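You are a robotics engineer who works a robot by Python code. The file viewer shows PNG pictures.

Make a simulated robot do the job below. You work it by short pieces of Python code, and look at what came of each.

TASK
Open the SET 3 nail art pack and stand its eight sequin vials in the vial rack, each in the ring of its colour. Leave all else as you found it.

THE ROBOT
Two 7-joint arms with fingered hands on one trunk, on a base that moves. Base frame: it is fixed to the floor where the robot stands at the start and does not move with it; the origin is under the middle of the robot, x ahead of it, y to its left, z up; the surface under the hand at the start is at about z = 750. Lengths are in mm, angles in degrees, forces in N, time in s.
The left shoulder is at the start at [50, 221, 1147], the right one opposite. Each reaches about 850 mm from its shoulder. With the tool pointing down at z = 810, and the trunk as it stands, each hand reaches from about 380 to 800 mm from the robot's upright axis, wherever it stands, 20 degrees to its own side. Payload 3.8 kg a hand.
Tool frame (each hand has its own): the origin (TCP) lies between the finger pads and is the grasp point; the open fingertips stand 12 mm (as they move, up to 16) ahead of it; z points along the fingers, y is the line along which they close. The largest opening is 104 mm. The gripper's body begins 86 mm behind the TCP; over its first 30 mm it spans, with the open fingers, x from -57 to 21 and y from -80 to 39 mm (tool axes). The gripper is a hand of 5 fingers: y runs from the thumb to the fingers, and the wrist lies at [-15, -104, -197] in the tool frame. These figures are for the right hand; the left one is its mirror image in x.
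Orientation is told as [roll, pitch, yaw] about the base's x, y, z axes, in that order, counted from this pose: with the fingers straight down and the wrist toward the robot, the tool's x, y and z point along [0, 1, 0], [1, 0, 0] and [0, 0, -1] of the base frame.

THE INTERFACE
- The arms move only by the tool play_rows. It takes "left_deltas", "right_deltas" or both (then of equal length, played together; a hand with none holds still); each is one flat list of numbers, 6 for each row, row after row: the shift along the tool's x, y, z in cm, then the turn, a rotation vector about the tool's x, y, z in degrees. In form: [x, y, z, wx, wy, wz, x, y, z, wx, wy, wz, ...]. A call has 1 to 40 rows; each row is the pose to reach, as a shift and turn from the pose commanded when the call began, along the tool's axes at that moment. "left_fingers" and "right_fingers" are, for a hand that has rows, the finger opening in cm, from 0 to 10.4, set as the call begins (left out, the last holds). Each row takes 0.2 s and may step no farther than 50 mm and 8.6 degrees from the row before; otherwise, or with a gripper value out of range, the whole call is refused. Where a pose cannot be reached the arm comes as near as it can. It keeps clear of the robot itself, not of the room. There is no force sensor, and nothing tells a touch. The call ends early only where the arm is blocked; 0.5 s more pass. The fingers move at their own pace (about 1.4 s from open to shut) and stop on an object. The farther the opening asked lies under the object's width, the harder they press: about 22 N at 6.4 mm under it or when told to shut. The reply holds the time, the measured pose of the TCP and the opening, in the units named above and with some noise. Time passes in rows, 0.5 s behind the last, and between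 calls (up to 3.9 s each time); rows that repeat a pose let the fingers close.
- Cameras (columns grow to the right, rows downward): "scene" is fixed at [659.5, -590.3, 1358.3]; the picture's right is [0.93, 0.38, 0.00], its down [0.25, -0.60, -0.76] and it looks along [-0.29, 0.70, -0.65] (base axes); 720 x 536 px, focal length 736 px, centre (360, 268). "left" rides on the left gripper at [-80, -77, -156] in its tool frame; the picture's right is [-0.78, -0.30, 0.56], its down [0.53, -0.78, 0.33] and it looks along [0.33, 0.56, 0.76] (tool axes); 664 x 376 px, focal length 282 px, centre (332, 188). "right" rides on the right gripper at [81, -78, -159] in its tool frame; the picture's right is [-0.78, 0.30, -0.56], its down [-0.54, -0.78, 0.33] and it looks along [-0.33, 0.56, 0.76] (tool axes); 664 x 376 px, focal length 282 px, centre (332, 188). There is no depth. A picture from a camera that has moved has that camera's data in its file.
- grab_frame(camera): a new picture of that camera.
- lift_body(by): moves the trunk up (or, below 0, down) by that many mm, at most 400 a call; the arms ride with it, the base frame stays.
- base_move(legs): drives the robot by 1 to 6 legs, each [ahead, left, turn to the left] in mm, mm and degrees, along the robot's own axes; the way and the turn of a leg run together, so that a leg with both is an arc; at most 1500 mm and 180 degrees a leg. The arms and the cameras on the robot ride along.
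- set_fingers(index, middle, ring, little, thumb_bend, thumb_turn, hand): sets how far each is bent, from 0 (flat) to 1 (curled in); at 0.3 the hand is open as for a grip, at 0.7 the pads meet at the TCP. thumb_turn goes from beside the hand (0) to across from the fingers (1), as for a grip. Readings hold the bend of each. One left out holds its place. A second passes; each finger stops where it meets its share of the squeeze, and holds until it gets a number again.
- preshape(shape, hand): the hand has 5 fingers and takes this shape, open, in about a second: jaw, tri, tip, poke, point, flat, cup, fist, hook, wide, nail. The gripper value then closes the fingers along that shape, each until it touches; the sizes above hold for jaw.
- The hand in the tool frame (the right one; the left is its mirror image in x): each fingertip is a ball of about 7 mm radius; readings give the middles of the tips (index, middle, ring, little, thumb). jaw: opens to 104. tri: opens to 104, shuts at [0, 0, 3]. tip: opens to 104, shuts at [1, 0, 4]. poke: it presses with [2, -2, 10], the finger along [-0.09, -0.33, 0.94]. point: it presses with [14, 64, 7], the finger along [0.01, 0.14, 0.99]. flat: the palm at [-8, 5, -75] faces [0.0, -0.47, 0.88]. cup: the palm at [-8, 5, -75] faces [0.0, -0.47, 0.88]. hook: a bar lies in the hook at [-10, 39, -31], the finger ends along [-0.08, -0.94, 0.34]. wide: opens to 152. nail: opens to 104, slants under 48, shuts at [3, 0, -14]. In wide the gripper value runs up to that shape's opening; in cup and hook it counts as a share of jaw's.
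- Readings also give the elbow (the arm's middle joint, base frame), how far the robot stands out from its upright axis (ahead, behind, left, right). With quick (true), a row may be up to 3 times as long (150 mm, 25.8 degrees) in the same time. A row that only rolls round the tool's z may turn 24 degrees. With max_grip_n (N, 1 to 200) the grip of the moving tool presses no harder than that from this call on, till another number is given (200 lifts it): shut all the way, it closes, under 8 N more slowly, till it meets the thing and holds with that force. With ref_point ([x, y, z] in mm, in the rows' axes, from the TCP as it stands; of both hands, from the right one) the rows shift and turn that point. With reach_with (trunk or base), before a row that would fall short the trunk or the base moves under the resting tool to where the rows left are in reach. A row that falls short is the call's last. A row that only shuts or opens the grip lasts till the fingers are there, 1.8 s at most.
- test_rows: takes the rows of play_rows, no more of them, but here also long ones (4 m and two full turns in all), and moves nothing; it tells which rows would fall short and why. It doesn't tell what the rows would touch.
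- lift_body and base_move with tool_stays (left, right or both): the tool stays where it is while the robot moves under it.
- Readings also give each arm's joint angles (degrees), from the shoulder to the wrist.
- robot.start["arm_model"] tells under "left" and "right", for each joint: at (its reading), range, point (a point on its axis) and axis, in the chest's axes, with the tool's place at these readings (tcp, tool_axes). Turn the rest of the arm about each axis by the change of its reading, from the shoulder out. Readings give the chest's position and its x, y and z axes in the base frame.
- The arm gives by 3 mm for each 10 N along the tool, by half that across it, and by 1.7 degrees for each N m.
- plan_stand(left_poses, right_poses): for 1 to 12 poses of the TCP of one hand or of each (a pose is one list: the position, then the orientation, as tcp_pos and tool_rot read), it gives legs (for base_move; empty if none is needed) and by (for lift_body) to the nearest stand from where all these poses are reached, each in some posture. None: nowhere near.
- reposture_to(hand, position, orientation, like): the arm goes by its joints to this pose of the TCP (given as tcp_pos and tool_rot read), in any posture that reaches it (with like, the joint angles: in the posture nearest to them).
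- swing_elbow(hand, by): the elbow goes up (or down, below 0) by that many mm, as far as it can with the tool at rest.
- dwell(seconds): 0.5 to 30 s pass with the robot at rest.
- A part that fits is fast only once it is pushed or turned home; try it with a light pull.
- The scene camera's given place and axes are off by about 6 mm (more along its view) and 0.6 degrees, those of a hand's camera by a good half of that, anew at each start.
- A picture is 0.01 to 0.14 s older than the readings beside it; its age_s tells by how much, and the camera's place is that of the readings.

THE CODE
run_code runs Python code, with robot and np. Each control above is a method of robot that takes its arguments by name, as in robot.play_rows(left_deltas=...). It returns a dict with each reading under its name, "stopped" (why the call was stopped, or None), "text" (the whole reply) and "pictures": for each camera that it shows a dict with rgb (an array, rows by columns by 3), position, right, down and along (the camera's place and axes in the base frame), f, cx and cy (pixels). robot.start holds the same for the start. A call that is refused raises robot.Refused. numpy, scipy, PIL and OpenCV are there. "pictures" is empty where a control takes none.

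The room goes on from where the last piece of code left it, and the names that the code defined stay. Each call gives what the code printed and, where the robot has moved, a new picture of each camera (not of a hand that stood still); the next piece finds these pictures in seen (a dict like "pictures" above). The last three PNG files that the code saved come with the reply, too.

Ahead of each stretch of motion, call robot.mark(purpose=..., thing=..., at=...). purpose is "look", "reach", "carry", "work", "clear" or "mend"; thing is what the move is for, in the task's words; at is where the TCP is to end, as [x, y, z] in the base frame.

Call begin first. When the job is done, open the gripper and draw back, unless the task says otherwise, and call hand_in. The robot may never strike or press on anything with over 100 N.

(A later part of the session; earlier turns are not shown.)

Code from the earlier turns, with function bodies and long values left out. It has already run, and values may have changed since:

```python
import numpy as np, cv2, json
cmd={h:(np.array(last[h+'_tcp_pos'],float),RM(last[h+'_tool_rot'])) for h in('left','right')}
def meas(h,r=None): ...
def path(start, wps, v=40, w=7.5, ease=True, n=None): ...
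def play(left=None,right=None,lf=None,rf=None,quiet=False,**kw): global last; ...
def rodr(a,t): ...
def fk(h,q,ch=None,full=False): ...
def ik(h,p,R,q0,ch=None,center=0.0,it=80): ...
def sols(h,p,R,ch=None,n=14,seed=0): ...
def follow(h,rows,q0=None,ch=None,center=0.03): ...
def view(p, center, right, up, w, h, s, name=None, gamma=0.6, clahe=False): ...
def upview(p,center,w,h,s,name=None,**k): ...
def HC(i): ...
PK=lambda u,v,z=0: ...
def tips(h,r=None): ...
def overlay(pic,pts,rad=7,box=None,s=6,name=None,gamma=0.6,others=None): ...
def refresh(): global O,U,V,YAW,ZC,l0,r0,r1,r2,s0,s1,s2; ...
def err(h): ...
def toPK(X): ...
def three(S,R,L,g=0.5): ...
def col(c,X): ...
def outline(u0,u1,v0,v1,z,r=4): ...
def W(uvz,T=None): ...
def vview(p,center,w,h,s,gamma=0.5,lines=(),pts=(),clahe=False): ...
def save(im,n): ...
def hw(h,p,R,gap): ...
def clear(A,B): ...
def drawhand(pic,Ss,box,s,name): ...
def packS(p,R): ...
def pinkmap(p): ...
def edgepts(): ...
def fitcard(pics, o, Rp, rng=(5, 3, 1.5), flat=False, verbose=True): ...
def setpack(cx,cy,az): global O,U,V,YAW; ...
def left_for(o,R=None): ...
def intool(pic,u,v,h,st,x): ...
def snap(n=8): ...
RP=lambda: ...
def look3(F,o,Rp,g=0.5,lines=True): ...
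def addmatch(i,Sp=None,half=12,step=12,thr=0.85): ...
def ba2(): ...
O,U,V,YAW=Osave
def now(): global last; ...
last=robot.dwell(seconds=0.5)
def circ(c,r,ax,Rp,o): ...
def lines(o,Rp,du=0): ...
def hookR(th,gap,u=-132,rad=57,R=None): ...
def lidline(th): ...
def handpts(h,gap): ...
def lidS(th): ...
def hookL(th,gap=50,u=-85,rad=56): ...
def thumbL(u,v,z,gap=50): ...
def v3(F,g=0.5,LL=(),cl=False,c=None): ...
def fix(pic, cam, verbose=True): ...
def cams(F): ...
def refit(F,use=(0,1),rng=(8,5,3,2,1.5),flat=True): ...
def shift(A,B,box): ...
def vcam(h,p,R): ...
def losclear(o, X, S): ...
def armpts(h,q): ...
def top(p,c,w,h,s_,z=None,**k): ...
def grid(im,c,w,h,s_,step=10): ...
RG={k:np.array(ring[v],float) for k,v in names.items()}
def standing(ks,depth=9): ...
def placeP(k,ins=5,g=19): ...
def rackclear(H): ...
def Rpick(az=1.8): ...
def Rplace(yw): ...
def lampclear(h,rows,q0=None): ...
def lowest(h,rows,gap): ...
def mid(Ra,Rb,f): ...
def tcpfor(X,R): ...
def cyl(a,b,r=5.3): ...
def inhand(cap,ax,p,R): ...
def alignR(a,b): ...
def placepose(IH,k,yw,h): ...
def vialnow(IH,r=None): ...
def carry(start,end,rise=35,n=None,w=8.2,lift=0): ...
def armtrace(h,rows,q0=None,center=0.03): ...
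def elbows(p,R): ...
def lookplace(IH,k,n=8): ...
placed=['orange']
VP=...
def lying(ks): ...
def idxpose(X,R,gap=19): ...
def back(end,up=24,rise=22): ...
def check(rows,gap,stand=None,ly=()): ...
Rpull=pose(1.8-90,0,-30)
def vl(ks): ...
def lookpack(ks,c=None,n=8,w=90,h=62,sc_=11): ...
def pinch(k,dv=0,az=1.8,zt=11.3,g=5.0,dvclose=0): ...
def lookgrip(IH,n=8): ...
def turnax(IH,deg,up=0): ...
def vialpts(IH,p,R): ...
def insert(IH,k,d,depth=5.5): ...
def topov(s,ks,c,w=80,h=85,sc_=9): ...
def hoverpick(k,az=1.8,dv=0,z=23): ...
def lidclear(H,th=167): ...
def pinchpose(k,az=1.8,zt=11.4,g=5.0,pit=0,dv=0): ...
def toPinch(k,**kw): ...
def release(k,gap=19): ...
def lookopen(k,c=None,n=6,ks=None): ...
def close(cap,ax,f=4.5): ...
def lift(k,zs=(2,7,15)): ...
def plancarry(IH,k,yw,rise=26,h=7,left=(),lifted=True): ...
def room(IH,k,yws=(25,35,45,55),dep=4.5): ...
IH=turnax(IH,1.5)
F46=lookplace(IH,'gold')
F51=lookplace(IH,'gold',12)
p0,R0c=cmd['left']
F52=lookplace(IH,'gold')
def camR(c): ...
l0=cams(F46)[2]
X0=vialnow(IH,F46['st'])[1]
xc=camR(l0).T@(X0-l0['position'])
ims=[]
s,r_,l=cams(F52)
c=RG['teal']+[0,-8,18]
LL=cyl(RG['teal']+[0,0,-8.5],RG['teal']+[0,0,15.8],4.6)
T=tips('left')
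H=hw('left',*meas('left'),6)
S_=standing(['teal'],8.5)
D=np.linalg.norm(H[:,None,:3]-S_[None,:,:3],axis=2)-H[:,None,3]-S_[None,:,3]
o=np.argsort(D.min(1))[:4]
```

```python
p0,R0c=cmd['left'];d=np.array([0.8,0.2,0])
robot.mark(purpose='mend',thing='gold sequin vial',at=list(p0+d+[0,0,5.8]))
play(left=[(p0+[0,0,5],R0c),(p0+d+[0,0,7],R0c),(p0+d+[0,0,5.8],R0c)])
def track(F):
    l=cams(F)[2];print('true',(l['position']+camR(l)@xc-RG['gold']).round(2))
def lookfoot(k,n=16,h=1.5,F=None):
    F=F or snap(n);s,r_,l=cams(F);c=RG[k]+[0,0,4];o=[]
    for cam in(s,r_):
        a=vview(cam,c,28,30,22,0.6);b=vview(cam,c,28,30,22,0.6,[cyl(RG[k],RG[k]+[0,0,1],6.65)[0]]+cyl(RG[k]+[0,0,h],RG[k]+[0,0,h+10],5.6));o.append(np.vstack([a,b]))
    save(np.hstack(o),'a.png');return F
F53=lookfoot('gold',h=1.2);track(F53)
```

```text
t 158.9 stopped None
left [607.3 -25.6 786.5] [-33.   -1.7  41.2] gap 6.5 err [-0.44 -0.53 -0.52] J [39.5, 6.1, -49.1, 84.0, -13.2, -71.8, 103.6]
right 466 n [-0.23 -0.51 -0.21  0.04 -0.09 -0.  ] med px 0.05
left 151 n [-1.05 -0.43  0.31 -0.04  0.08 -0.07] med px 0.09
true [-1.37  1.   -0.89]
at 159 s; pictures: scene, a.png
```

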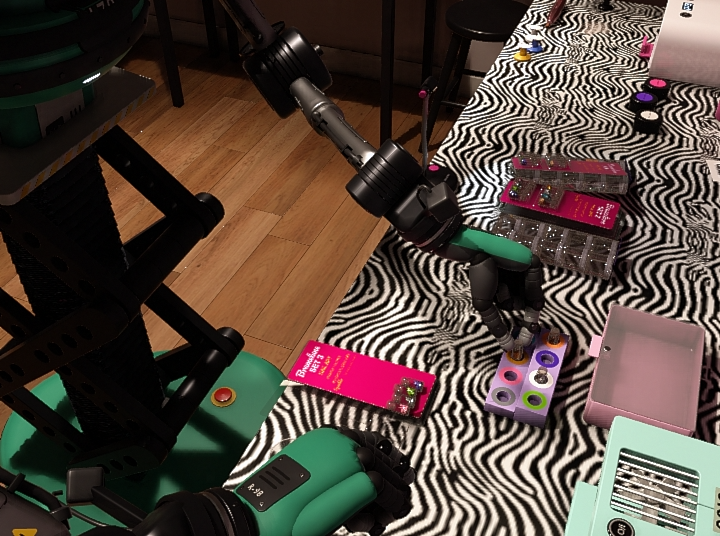

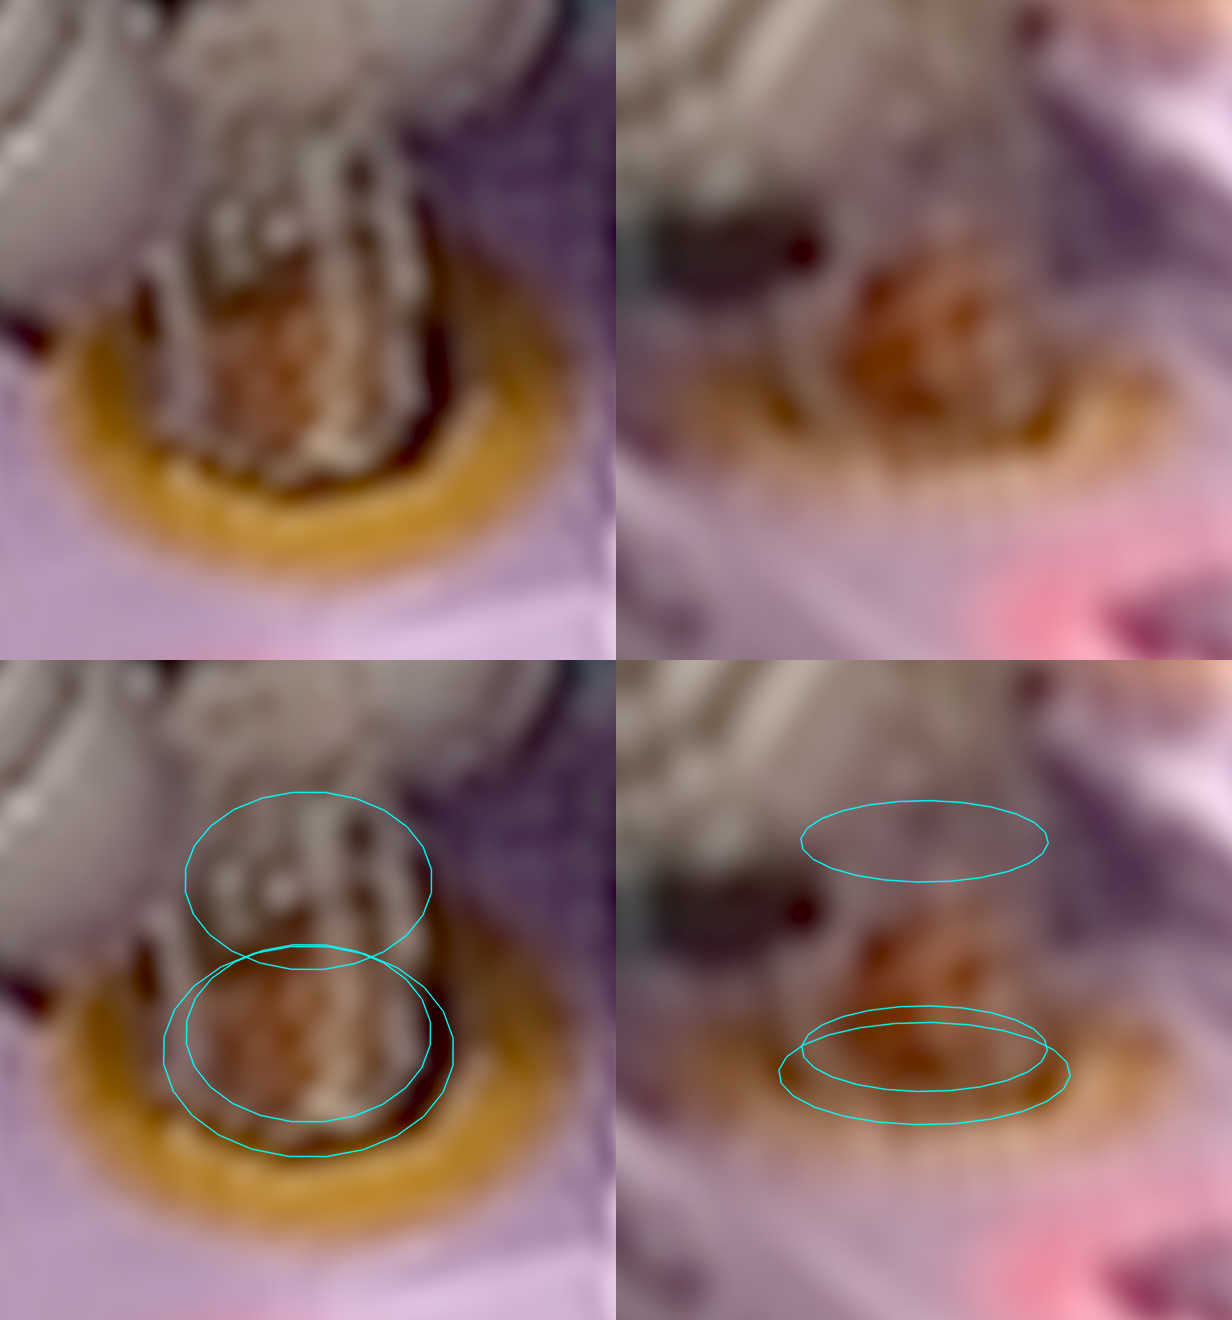

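```python
p0,R0c=cmd['left'];d=np.array([0.8,0.1,0.3])
robot.mark(purpose='mend',thing='gold sequin vial',at=list(p0+d))
play(left=[(p0+d,R0c)])
F54=lookfoot('gold',h=0);track(F54)
```

```text
t 159.4 stopped None
left [609.3 -25.  787.2] [-33.   -1.8  41.2] gap 6.6 err [ 0.76 -0.03 -0.12] J [39.7, 6.0, -49.0, 83.8, -13.1, -71.7, 103.5]
right 466 n [-0.21 -0.52 -0.21  0.04 -0.09 -0.  ] med px 0.05
left 146 n [ 1.01 -1.55  0.57 -0.09 -0.03 -0.  ] med px 0.1
true [-0.04  1.33  0.04]
at 159 s; pictures: scene, a.png
```

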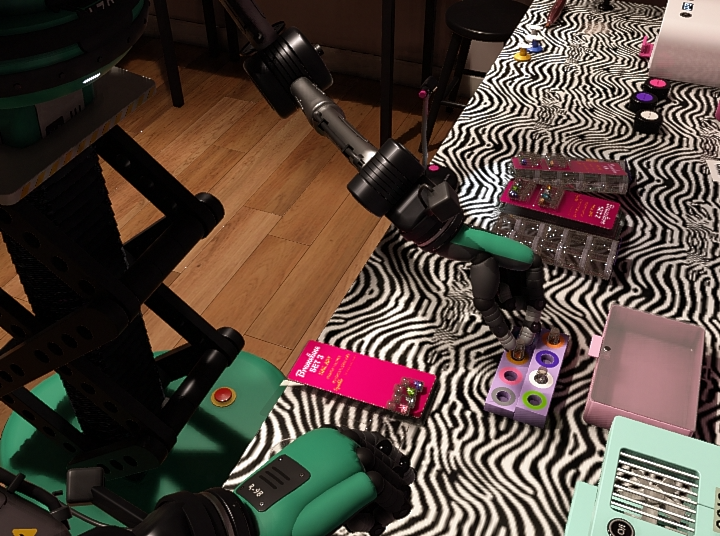

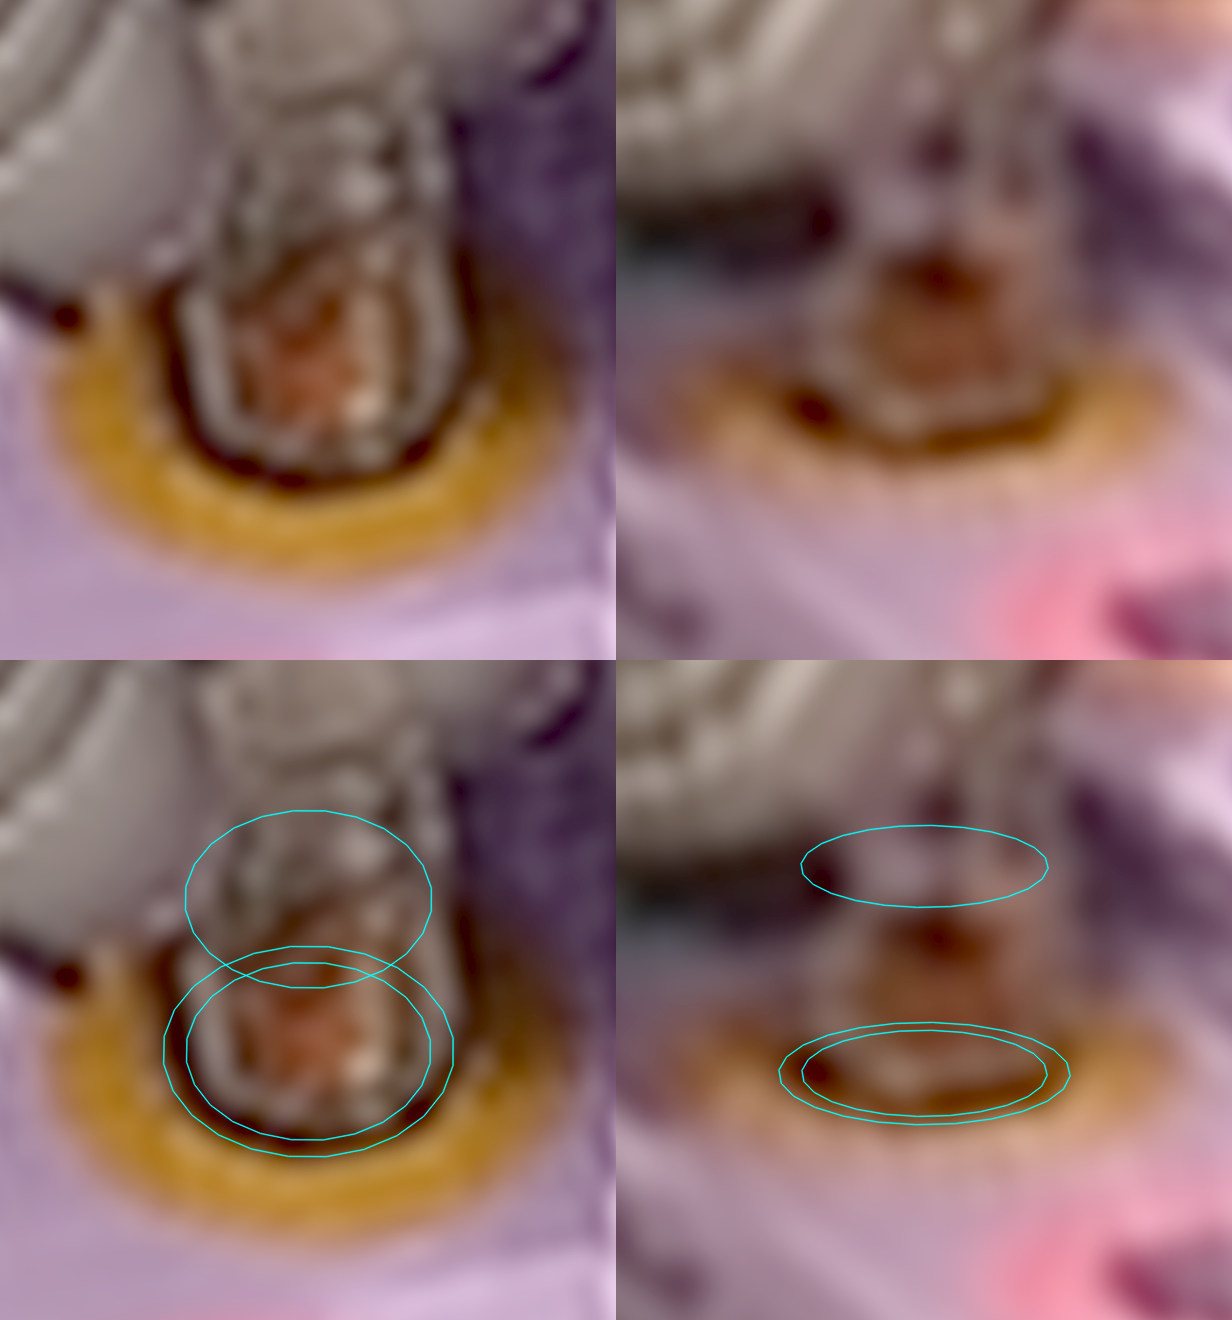

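```python
p0,R0c=cmd['left'];d=np.array([-0.4,0,0])
robot.mark(purpose='carry',thing='gold sequin vial',at=list(p0+d+[0,0,-4]))
play(left=[(p0+d+[0,0,-z],R0c) for z in(0.5,2,4)])
F55=lookfoot('gold',h=0);track(F55)
```

```text
t 160.4 stopped None
left [607.5 -24.8 783.8] [-33.   -1.8  41.2] gap 6.6 err [-0.64  0.17  0.48] J [39.3, 6.0, -49.1, 83.6, -13.5, -71.3, 103.8]
right 456 n [-0.14 -0.5  -0.17  0.04 -0.09 -0.01] med px 0.05
left 159 n [ 0.23 -1.47  1.22 -0.09 -0.03 -0.05] med px 0.12
true [-1.3   1.21 -4.2 ]
at 160 s; pictures: scene, left, a.png
```

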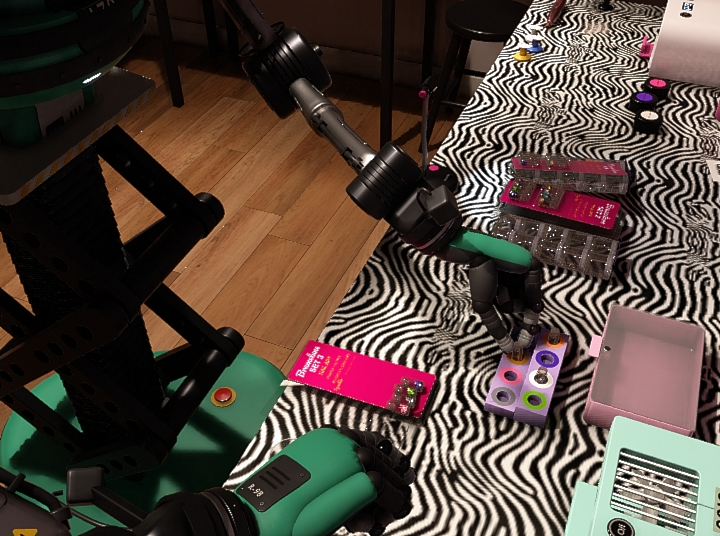

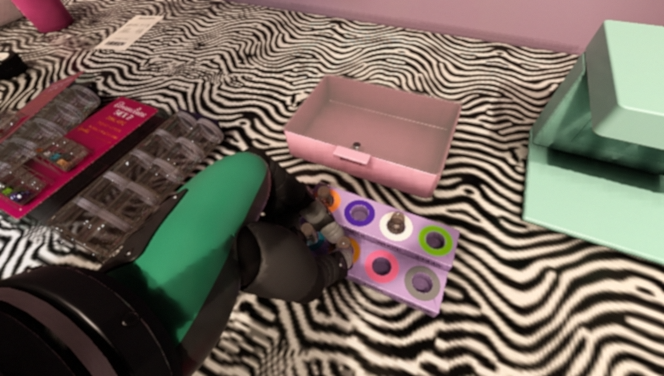

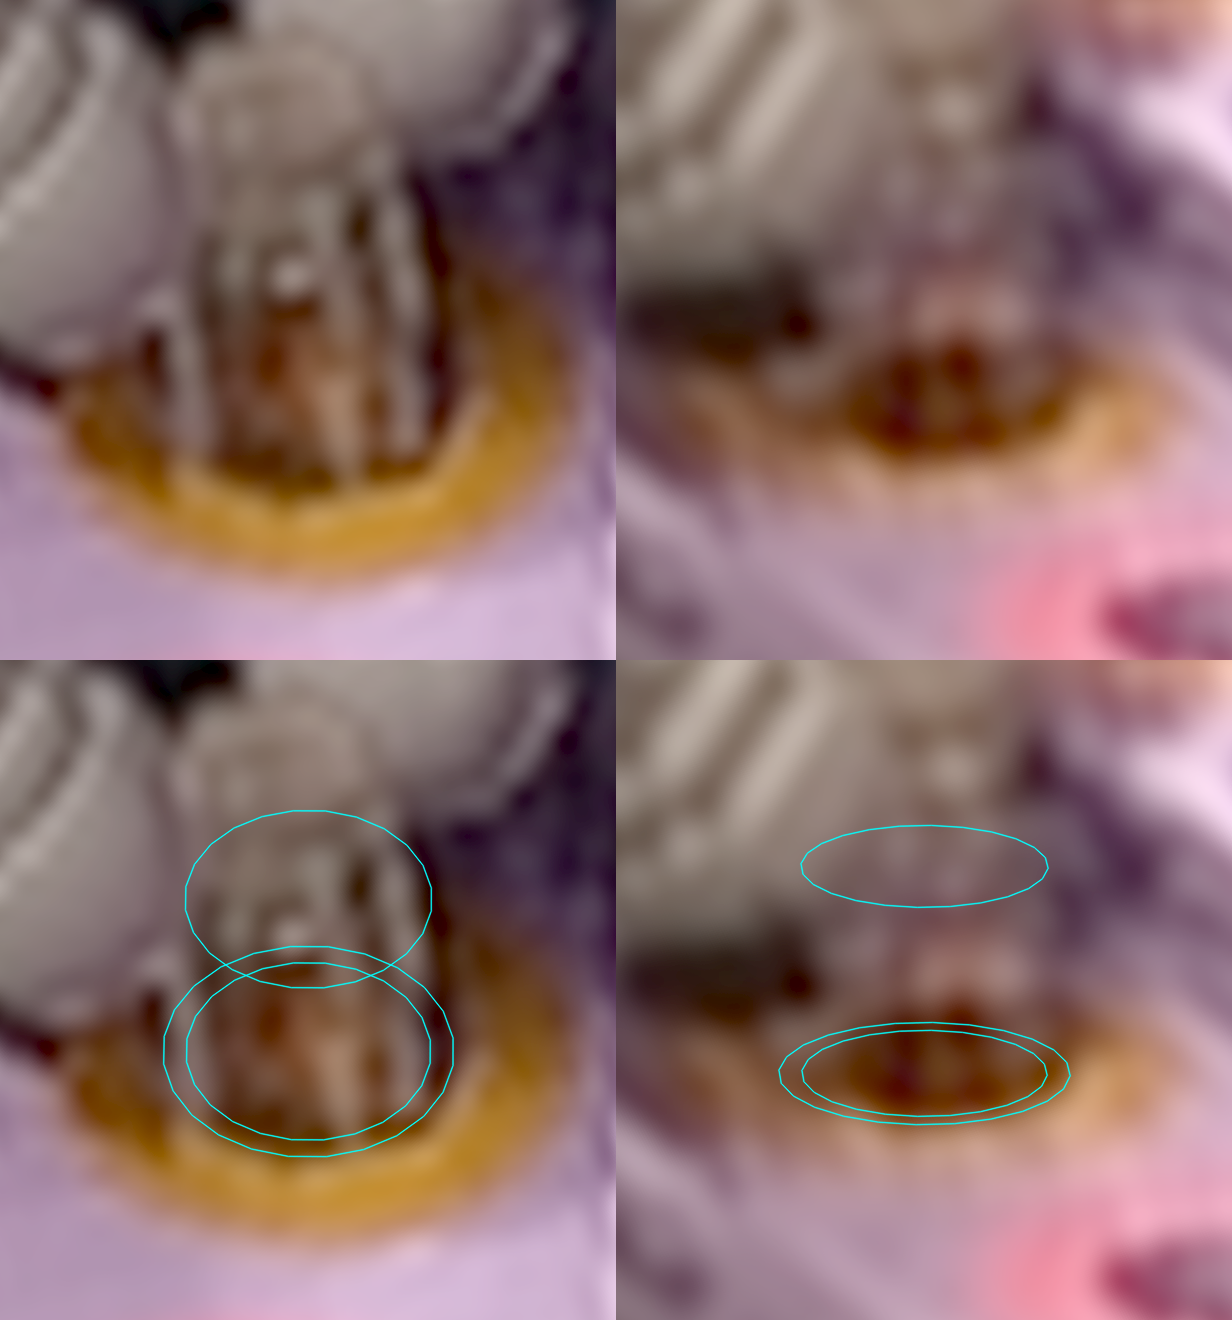

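```python
p0,R0c=cmd['left']
robot.mark(purpose='carry',thing='gold sequin vial',at=list(p0+[0.6,0,-1.8]))
play(left=[(p0+[0.6,0,-1.8],R0c)])
placed.append('gold')
VP.update(pink=(-33.7,-0.9),silver=(-31.2,10.7),green=(-33.2,22.4),purple=(-29,34.4))
hovp=idxpose(PK(0.3,22.4,25),Rpull,15)
rows=back(hovp,rise=24);check(rows,15,ly=list(VP))
if abs(err('left')[2])<2:
    release('gold',15)
    robot.mark(purpose='reach',thing='green sequin vial',at=list(rows[-1][0]))
    play(left=rows)
    F56=lookpack(list(VP),c=PK(-12,22,10),w=80)
```

```text
t 160.9 stopped None
left [609.4 -23.9 781.7] [-33.   -1.8  41.2] gap 6.6 err [0.66 1.07 0.18] J [39.3, 6.0, -49.1, 83.2, -13.5, -70.9, 103.8]
n 21 lamp 110 standing [3, 8, 19, 21, 23, 26, 30, 35, 41, 48, 56, 65, 72, 77, 81, 85, 87, 87, 86, 85, 84]
low [27, 37, 50, 52, 54, 55, 56, 57, 57, 57, 57, 56, 55, 53, 51, 49, 47, 44, 40, 36, 29]
lying [81, 85, 91, 91, 89, 86, 81, 76, 70, 65, 59, 53, 48, 43, 38, 34, 31, 27, 23, 17, 12]
every row is in reach
t 162.2 stopped None
left [609.2 -24.  781.7] [-33.   -1.8  41.2] gap 15.1 err [0.46 0.97 0.18] J [39.3, 6.0, -49.1, 83.2, -13.5, -70.9, 103.8]
t 166.9 stopped None
left [ 535.2 -104.3  788.2] [ 30.   -0.2 -88.3] gap 15.2 err [-0.33  0.6  -0.6 ] J [79.3, 19.2, -96.9, 87.6, 50.2, -33.5, -13.2]
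right 335 n [-0.17 -0.44 -0.21  0.04 -0.1  -0.01] med px 0.07
left 179 n [-0.24  0.04  0.58  0.02  0.02 -0.06] med px 0.09
tips pk [array([ 0.8, 24.2, 25.3]), array([ 0.1, 53.1, 25.8])]
at 167 s; pictures: scene, left, a.png, b.png, c.png
```

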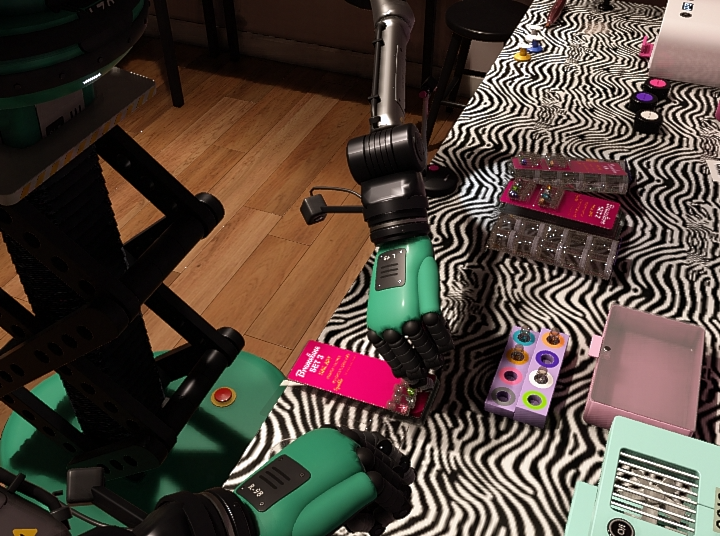

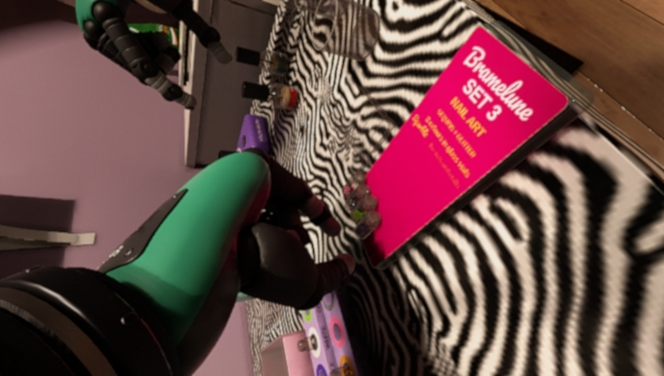

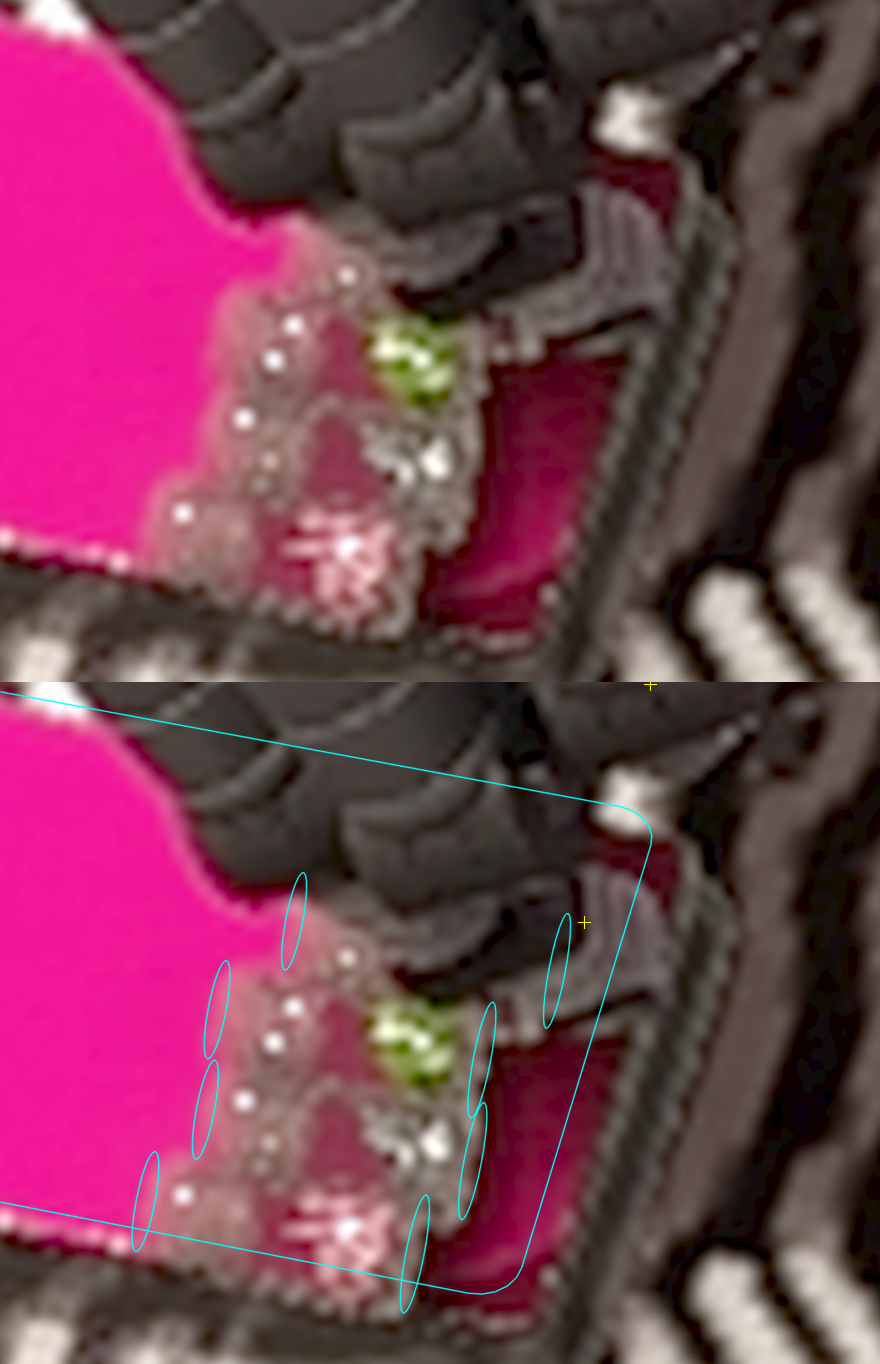

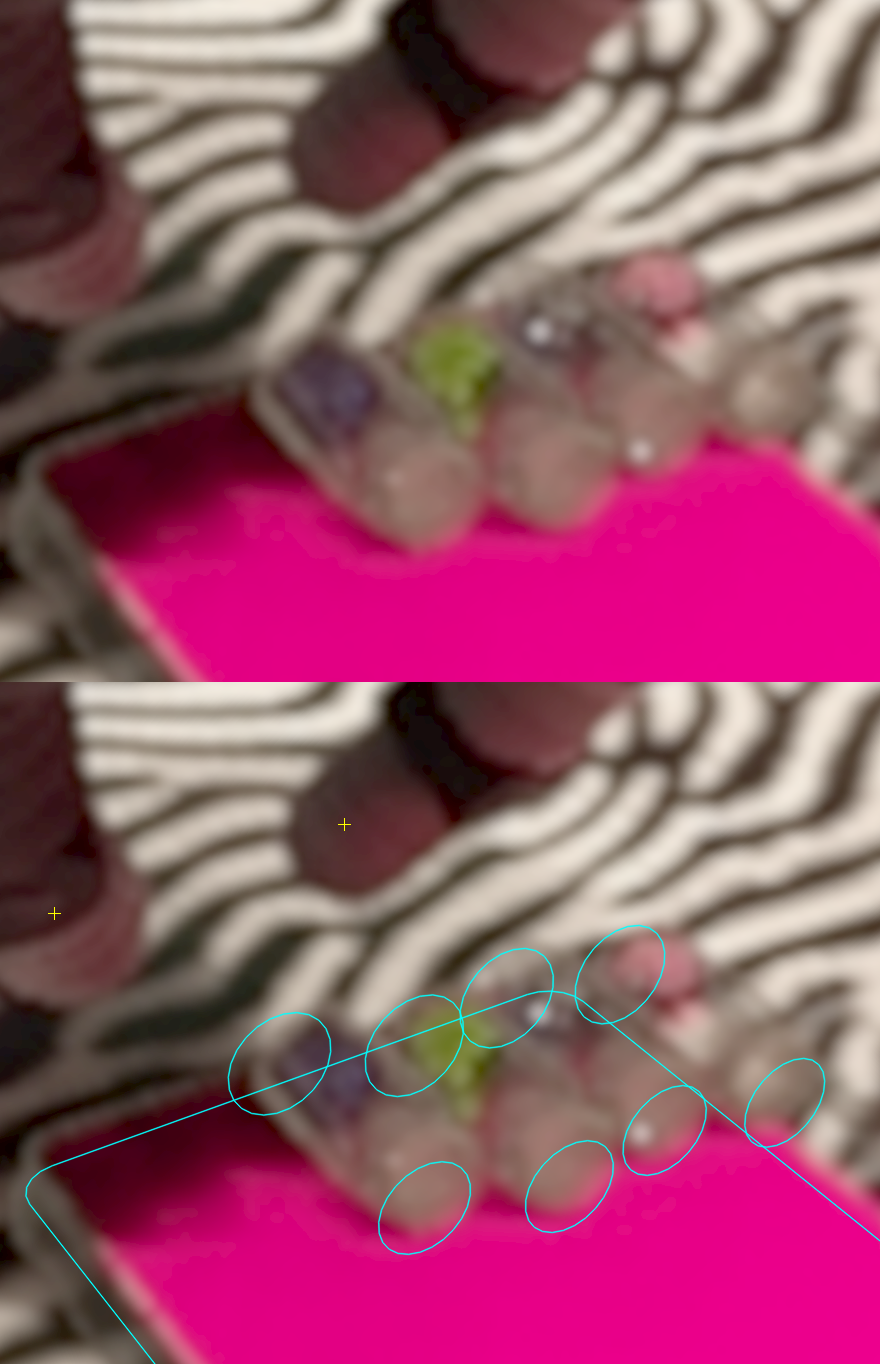

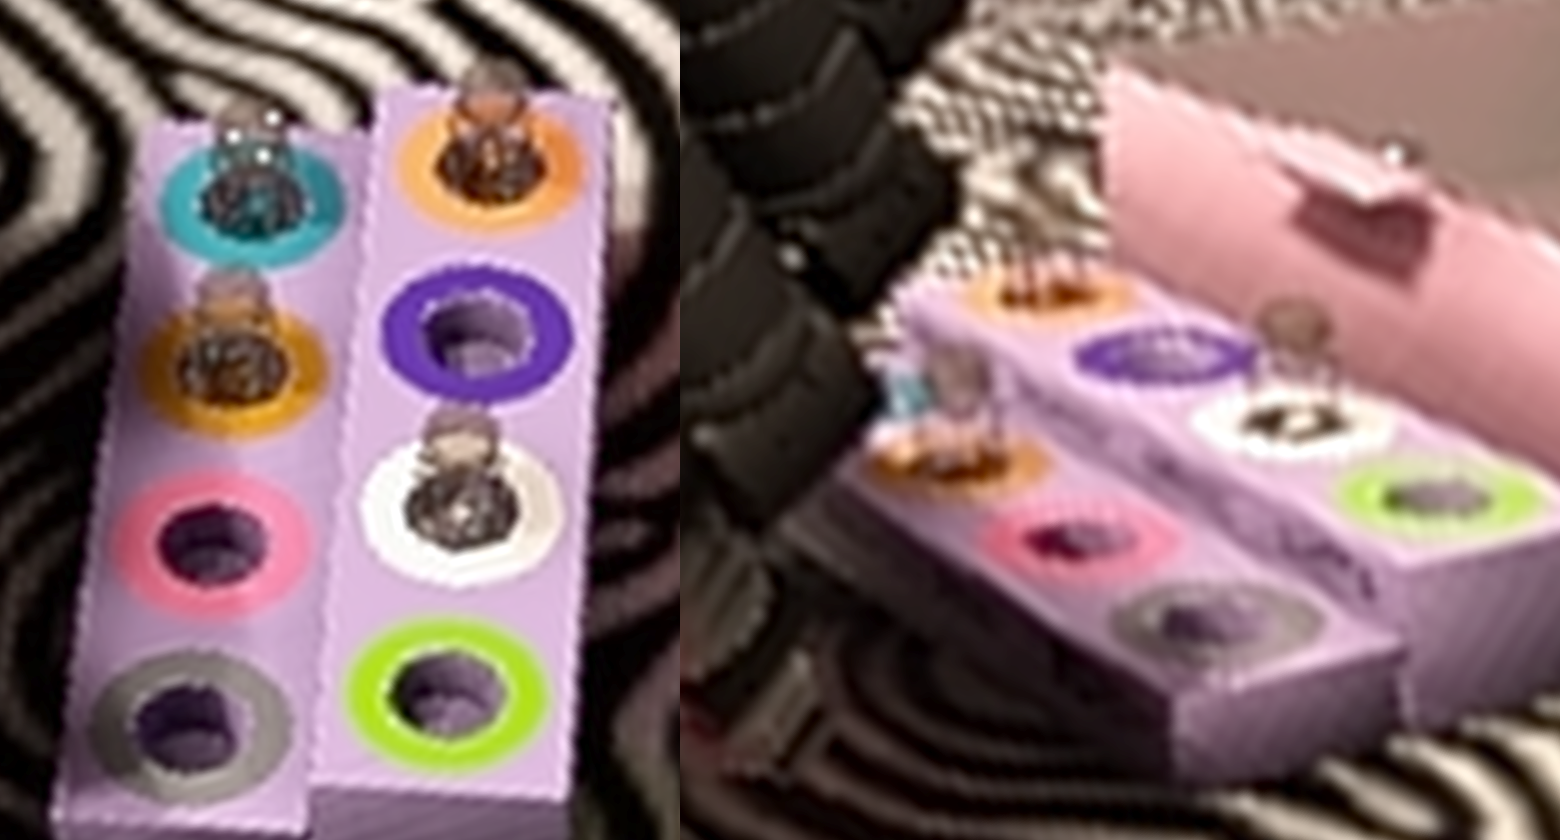

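```python
p0,R0c=cmd['left']
pull=[(p0+du*U-1.0*V+[0,0,-dz],R0c) for du,dz in((0,6),(-0.5,10.3),(-3,11.1),(-7.5,11.1),(-12.5,11.1),(-17.5,11.1),(-20.3,11.1))]
VP['green']=(-50.8,22.4)
pg,R,cap,ax=pinchpose('green',az=1.5,g=6.5,zt=10.9)
pe=pull[-1][0]
off=[(pe+0.5*U+[0,0,4.5],R0c)]+path((pe+0.5*U+[0,0,9],R0c),[(pg+[0,0,12],R)],w=7.5)
check(pull+off,15,ly=[k for k in VP if k!='green']);print([round(clear(hw('left',p,R_,15),lying(['green'])),1) for p,R_ in off])
robot.mark(purpose='work',thing='green sequin vial',at=list(pe))
play(left=pull)
robot.mark(purpose='reach',thing='green sequin vial',at=list(off[-1][0]))
play(left=off)
F57=lookopen('green',ks=list(VP),c=PK(-38,20,8))
```

```text
n 13 lamp 112 standing [84, 85, 87, 90, 95, 99, 101, 101, 104, 112, 119, 126, 130]
low [23, 19, 18, 18, 18, 18, 18, 23, 27, 26, 25, 24, 24]
lying [8, 5, 3, 2, 1, 1, 1, 4, 7, 6, 6, 8, 10]
every row is in reach
[np.float64(5.0), np.float64(7.1), np.float64(5.6), np.float64(6.2), np.float64(7.7), np.float64(8.7)]
t 168.7 stopped None
left [ 515.  -105.5  777.9] [ 30.   -0.3 -88.2] gap 15.2 err [-0.27  1.04  0.2 ] J [76.5, 20.1, -96.3, 90.8, 44.3, -35.0, -9.2]
t 170.3 stopped None
left [ 489.7 -120.6  782.4] [ 57.1  -0.1 -88.3] gap 15.2 err [ 0.14 -0.23 -0.23] J [60.2, 20.6, -93.5, 100.5, -10.8, -45.0, 7.6]
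right 379 n [-0.19 -0.54 -0.2   0.04 -0.09  0.  ] med px 0.05
left 32 n [-0.76  0.06  0.71 -0.04  0.03 -0.07] med px 0.15
tips [array([-44. ,   9.3,  20.6]), array([-44.8,  38.2,  20.7])] [-0.1, 13.5, 3.6] [-0.4, -15.4, 2.7]
at 170 s; pictures: scene, left, a.png, b.png, c.png
```

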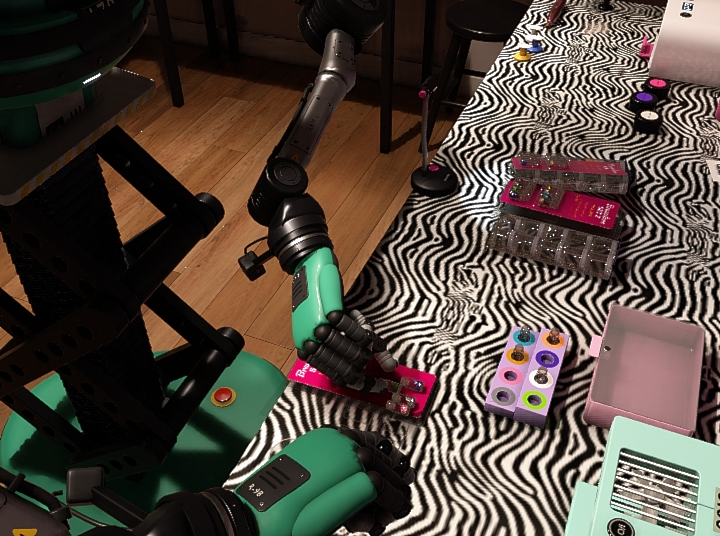

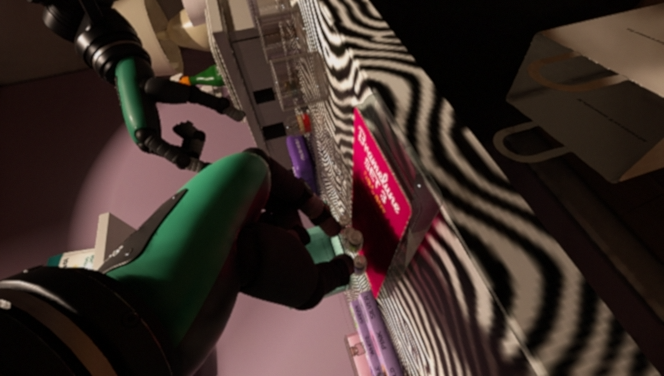

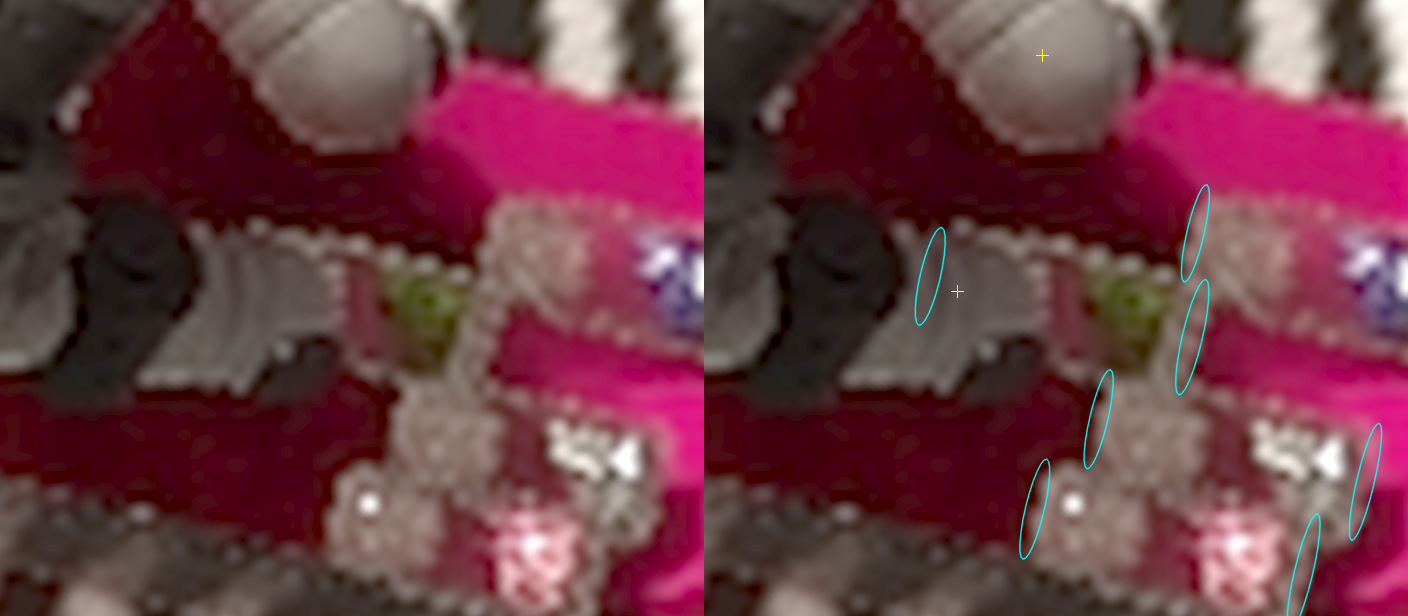

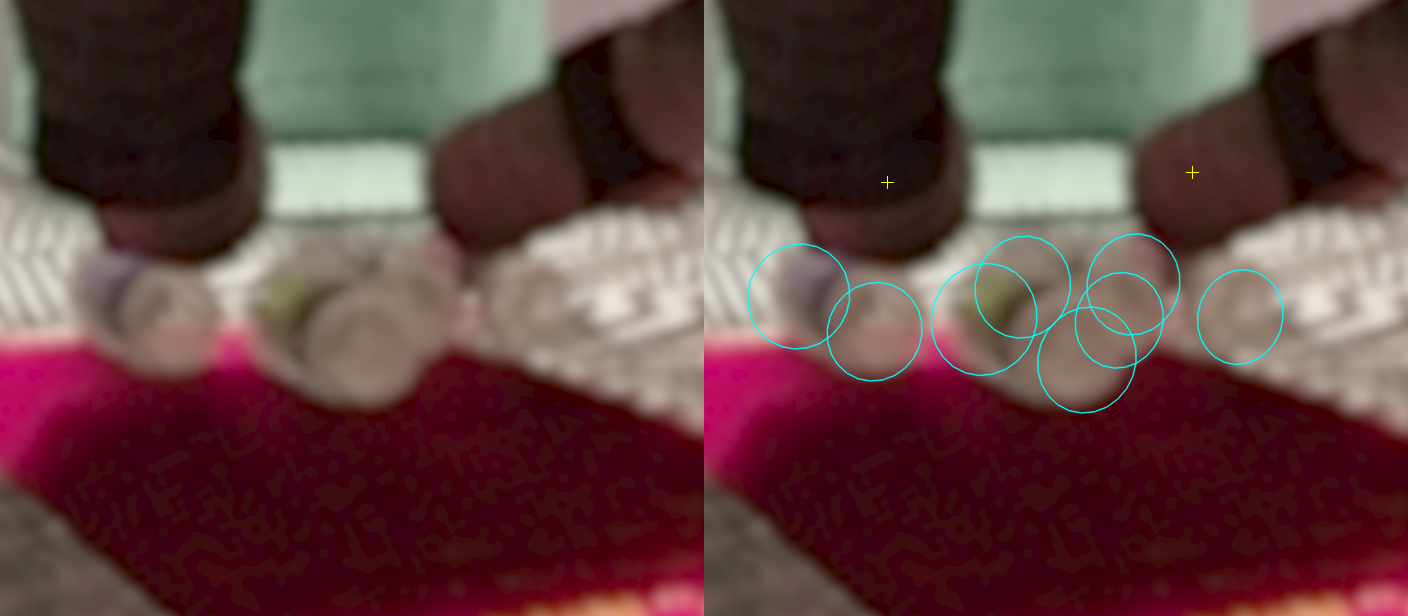

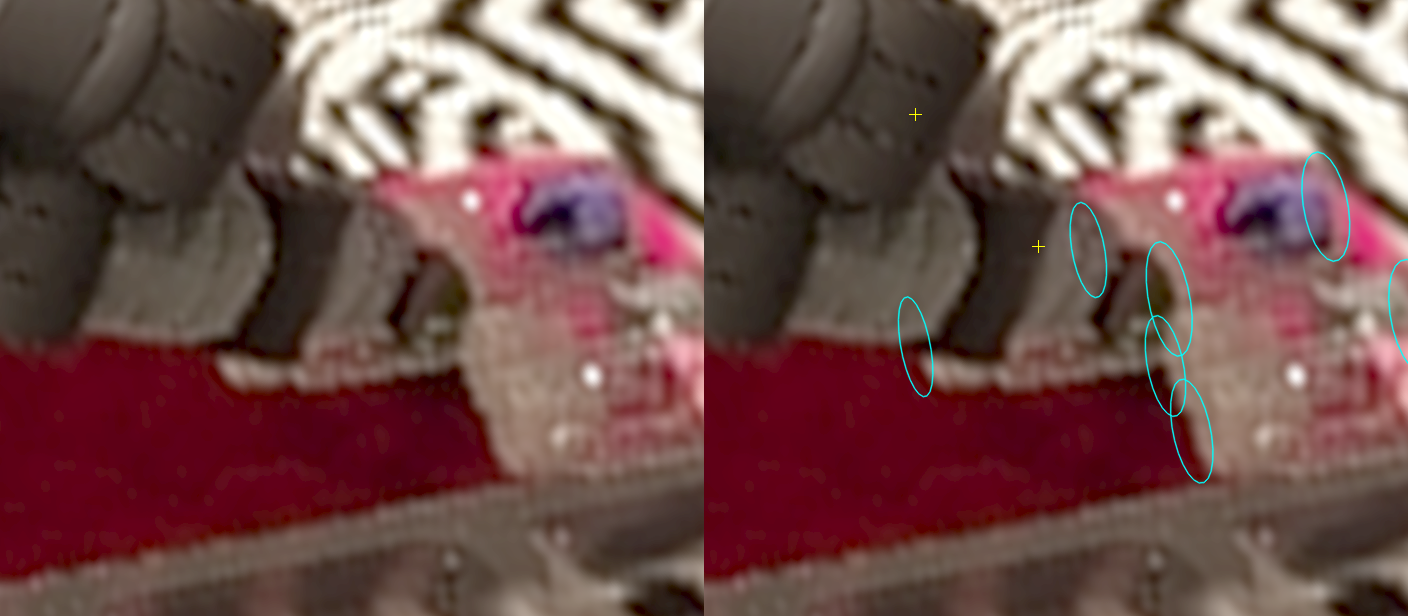

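```python
p0,R0c=cmd['left'];VP['green']=(-50.4,23.3)
rows=[(p0+0.7*V+[0,0,-dz],R0c) for dz in(5,9.5,11.5)]
robot.mark(purpose='reach',thing='green sequin vial',at=list(rows[-1][0]))
play(left=rows);print([toPK(t).round(1) for t in tips('left')[[0,4]]])
a=np.radians(1.2);IH=close(PK(-50.2,23.3,5.6),np.array([np.cos(a),np.sin(a),0]))
lift('green');F58=lookgrip(IH)
```

```text
t 171.2 stopped None
left [ 489.8 -121.   771.7] [ 57.1   0.  -88.3] gap 15.2 err [ 0.26 -1.33  0.57] J [58.9, 20.4, -93.6, 99.0, -12.6, -43.8, 8.3]
[array([-43.9,   8.9,   9.8]), array([-44.7,  37.8,  10.1])]
t 172.3 stopped None
left [ 489.8 -121.1  772.2] [ 57.1  -0.1 -88.3] gap 7.5 err [ 0.26 -1.43  1.07] J [59.0, 20.4, -93.6, 99.0, -12.6, -43.8, 8.3]
tips [array([-43.4,  11.6,   9.6]), array([-44.4,  34.8,  10.7])] apart 23.3
{'cap': array([-7.52, -0.51,  0.85]), 'ax': array([0.54, 0.01, 0.84])}
t 173.5 stopped None
left [ 489.5 -119.5  786.1] [ 57.1   0.  -88.3] gap 7.4 err [-0.04  0.17 -0.03] J [60.3, 21.0, -93.2, 101.2, -10.2, -45.2, 6.9]
[-0.5, 10.7, 4.4] [-0.1, -12.5, 2.9]
right 374 n [-0.15 -0.46 -0.1   0.04 -0.09 -0.  ] med px 0.06
left 43 n [-0.94 -0.26 -0.   -0.09  0.05 -0.07] med px 0.18
at 173 s; pictures: scene, left, a.png, b.png, c.png
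```

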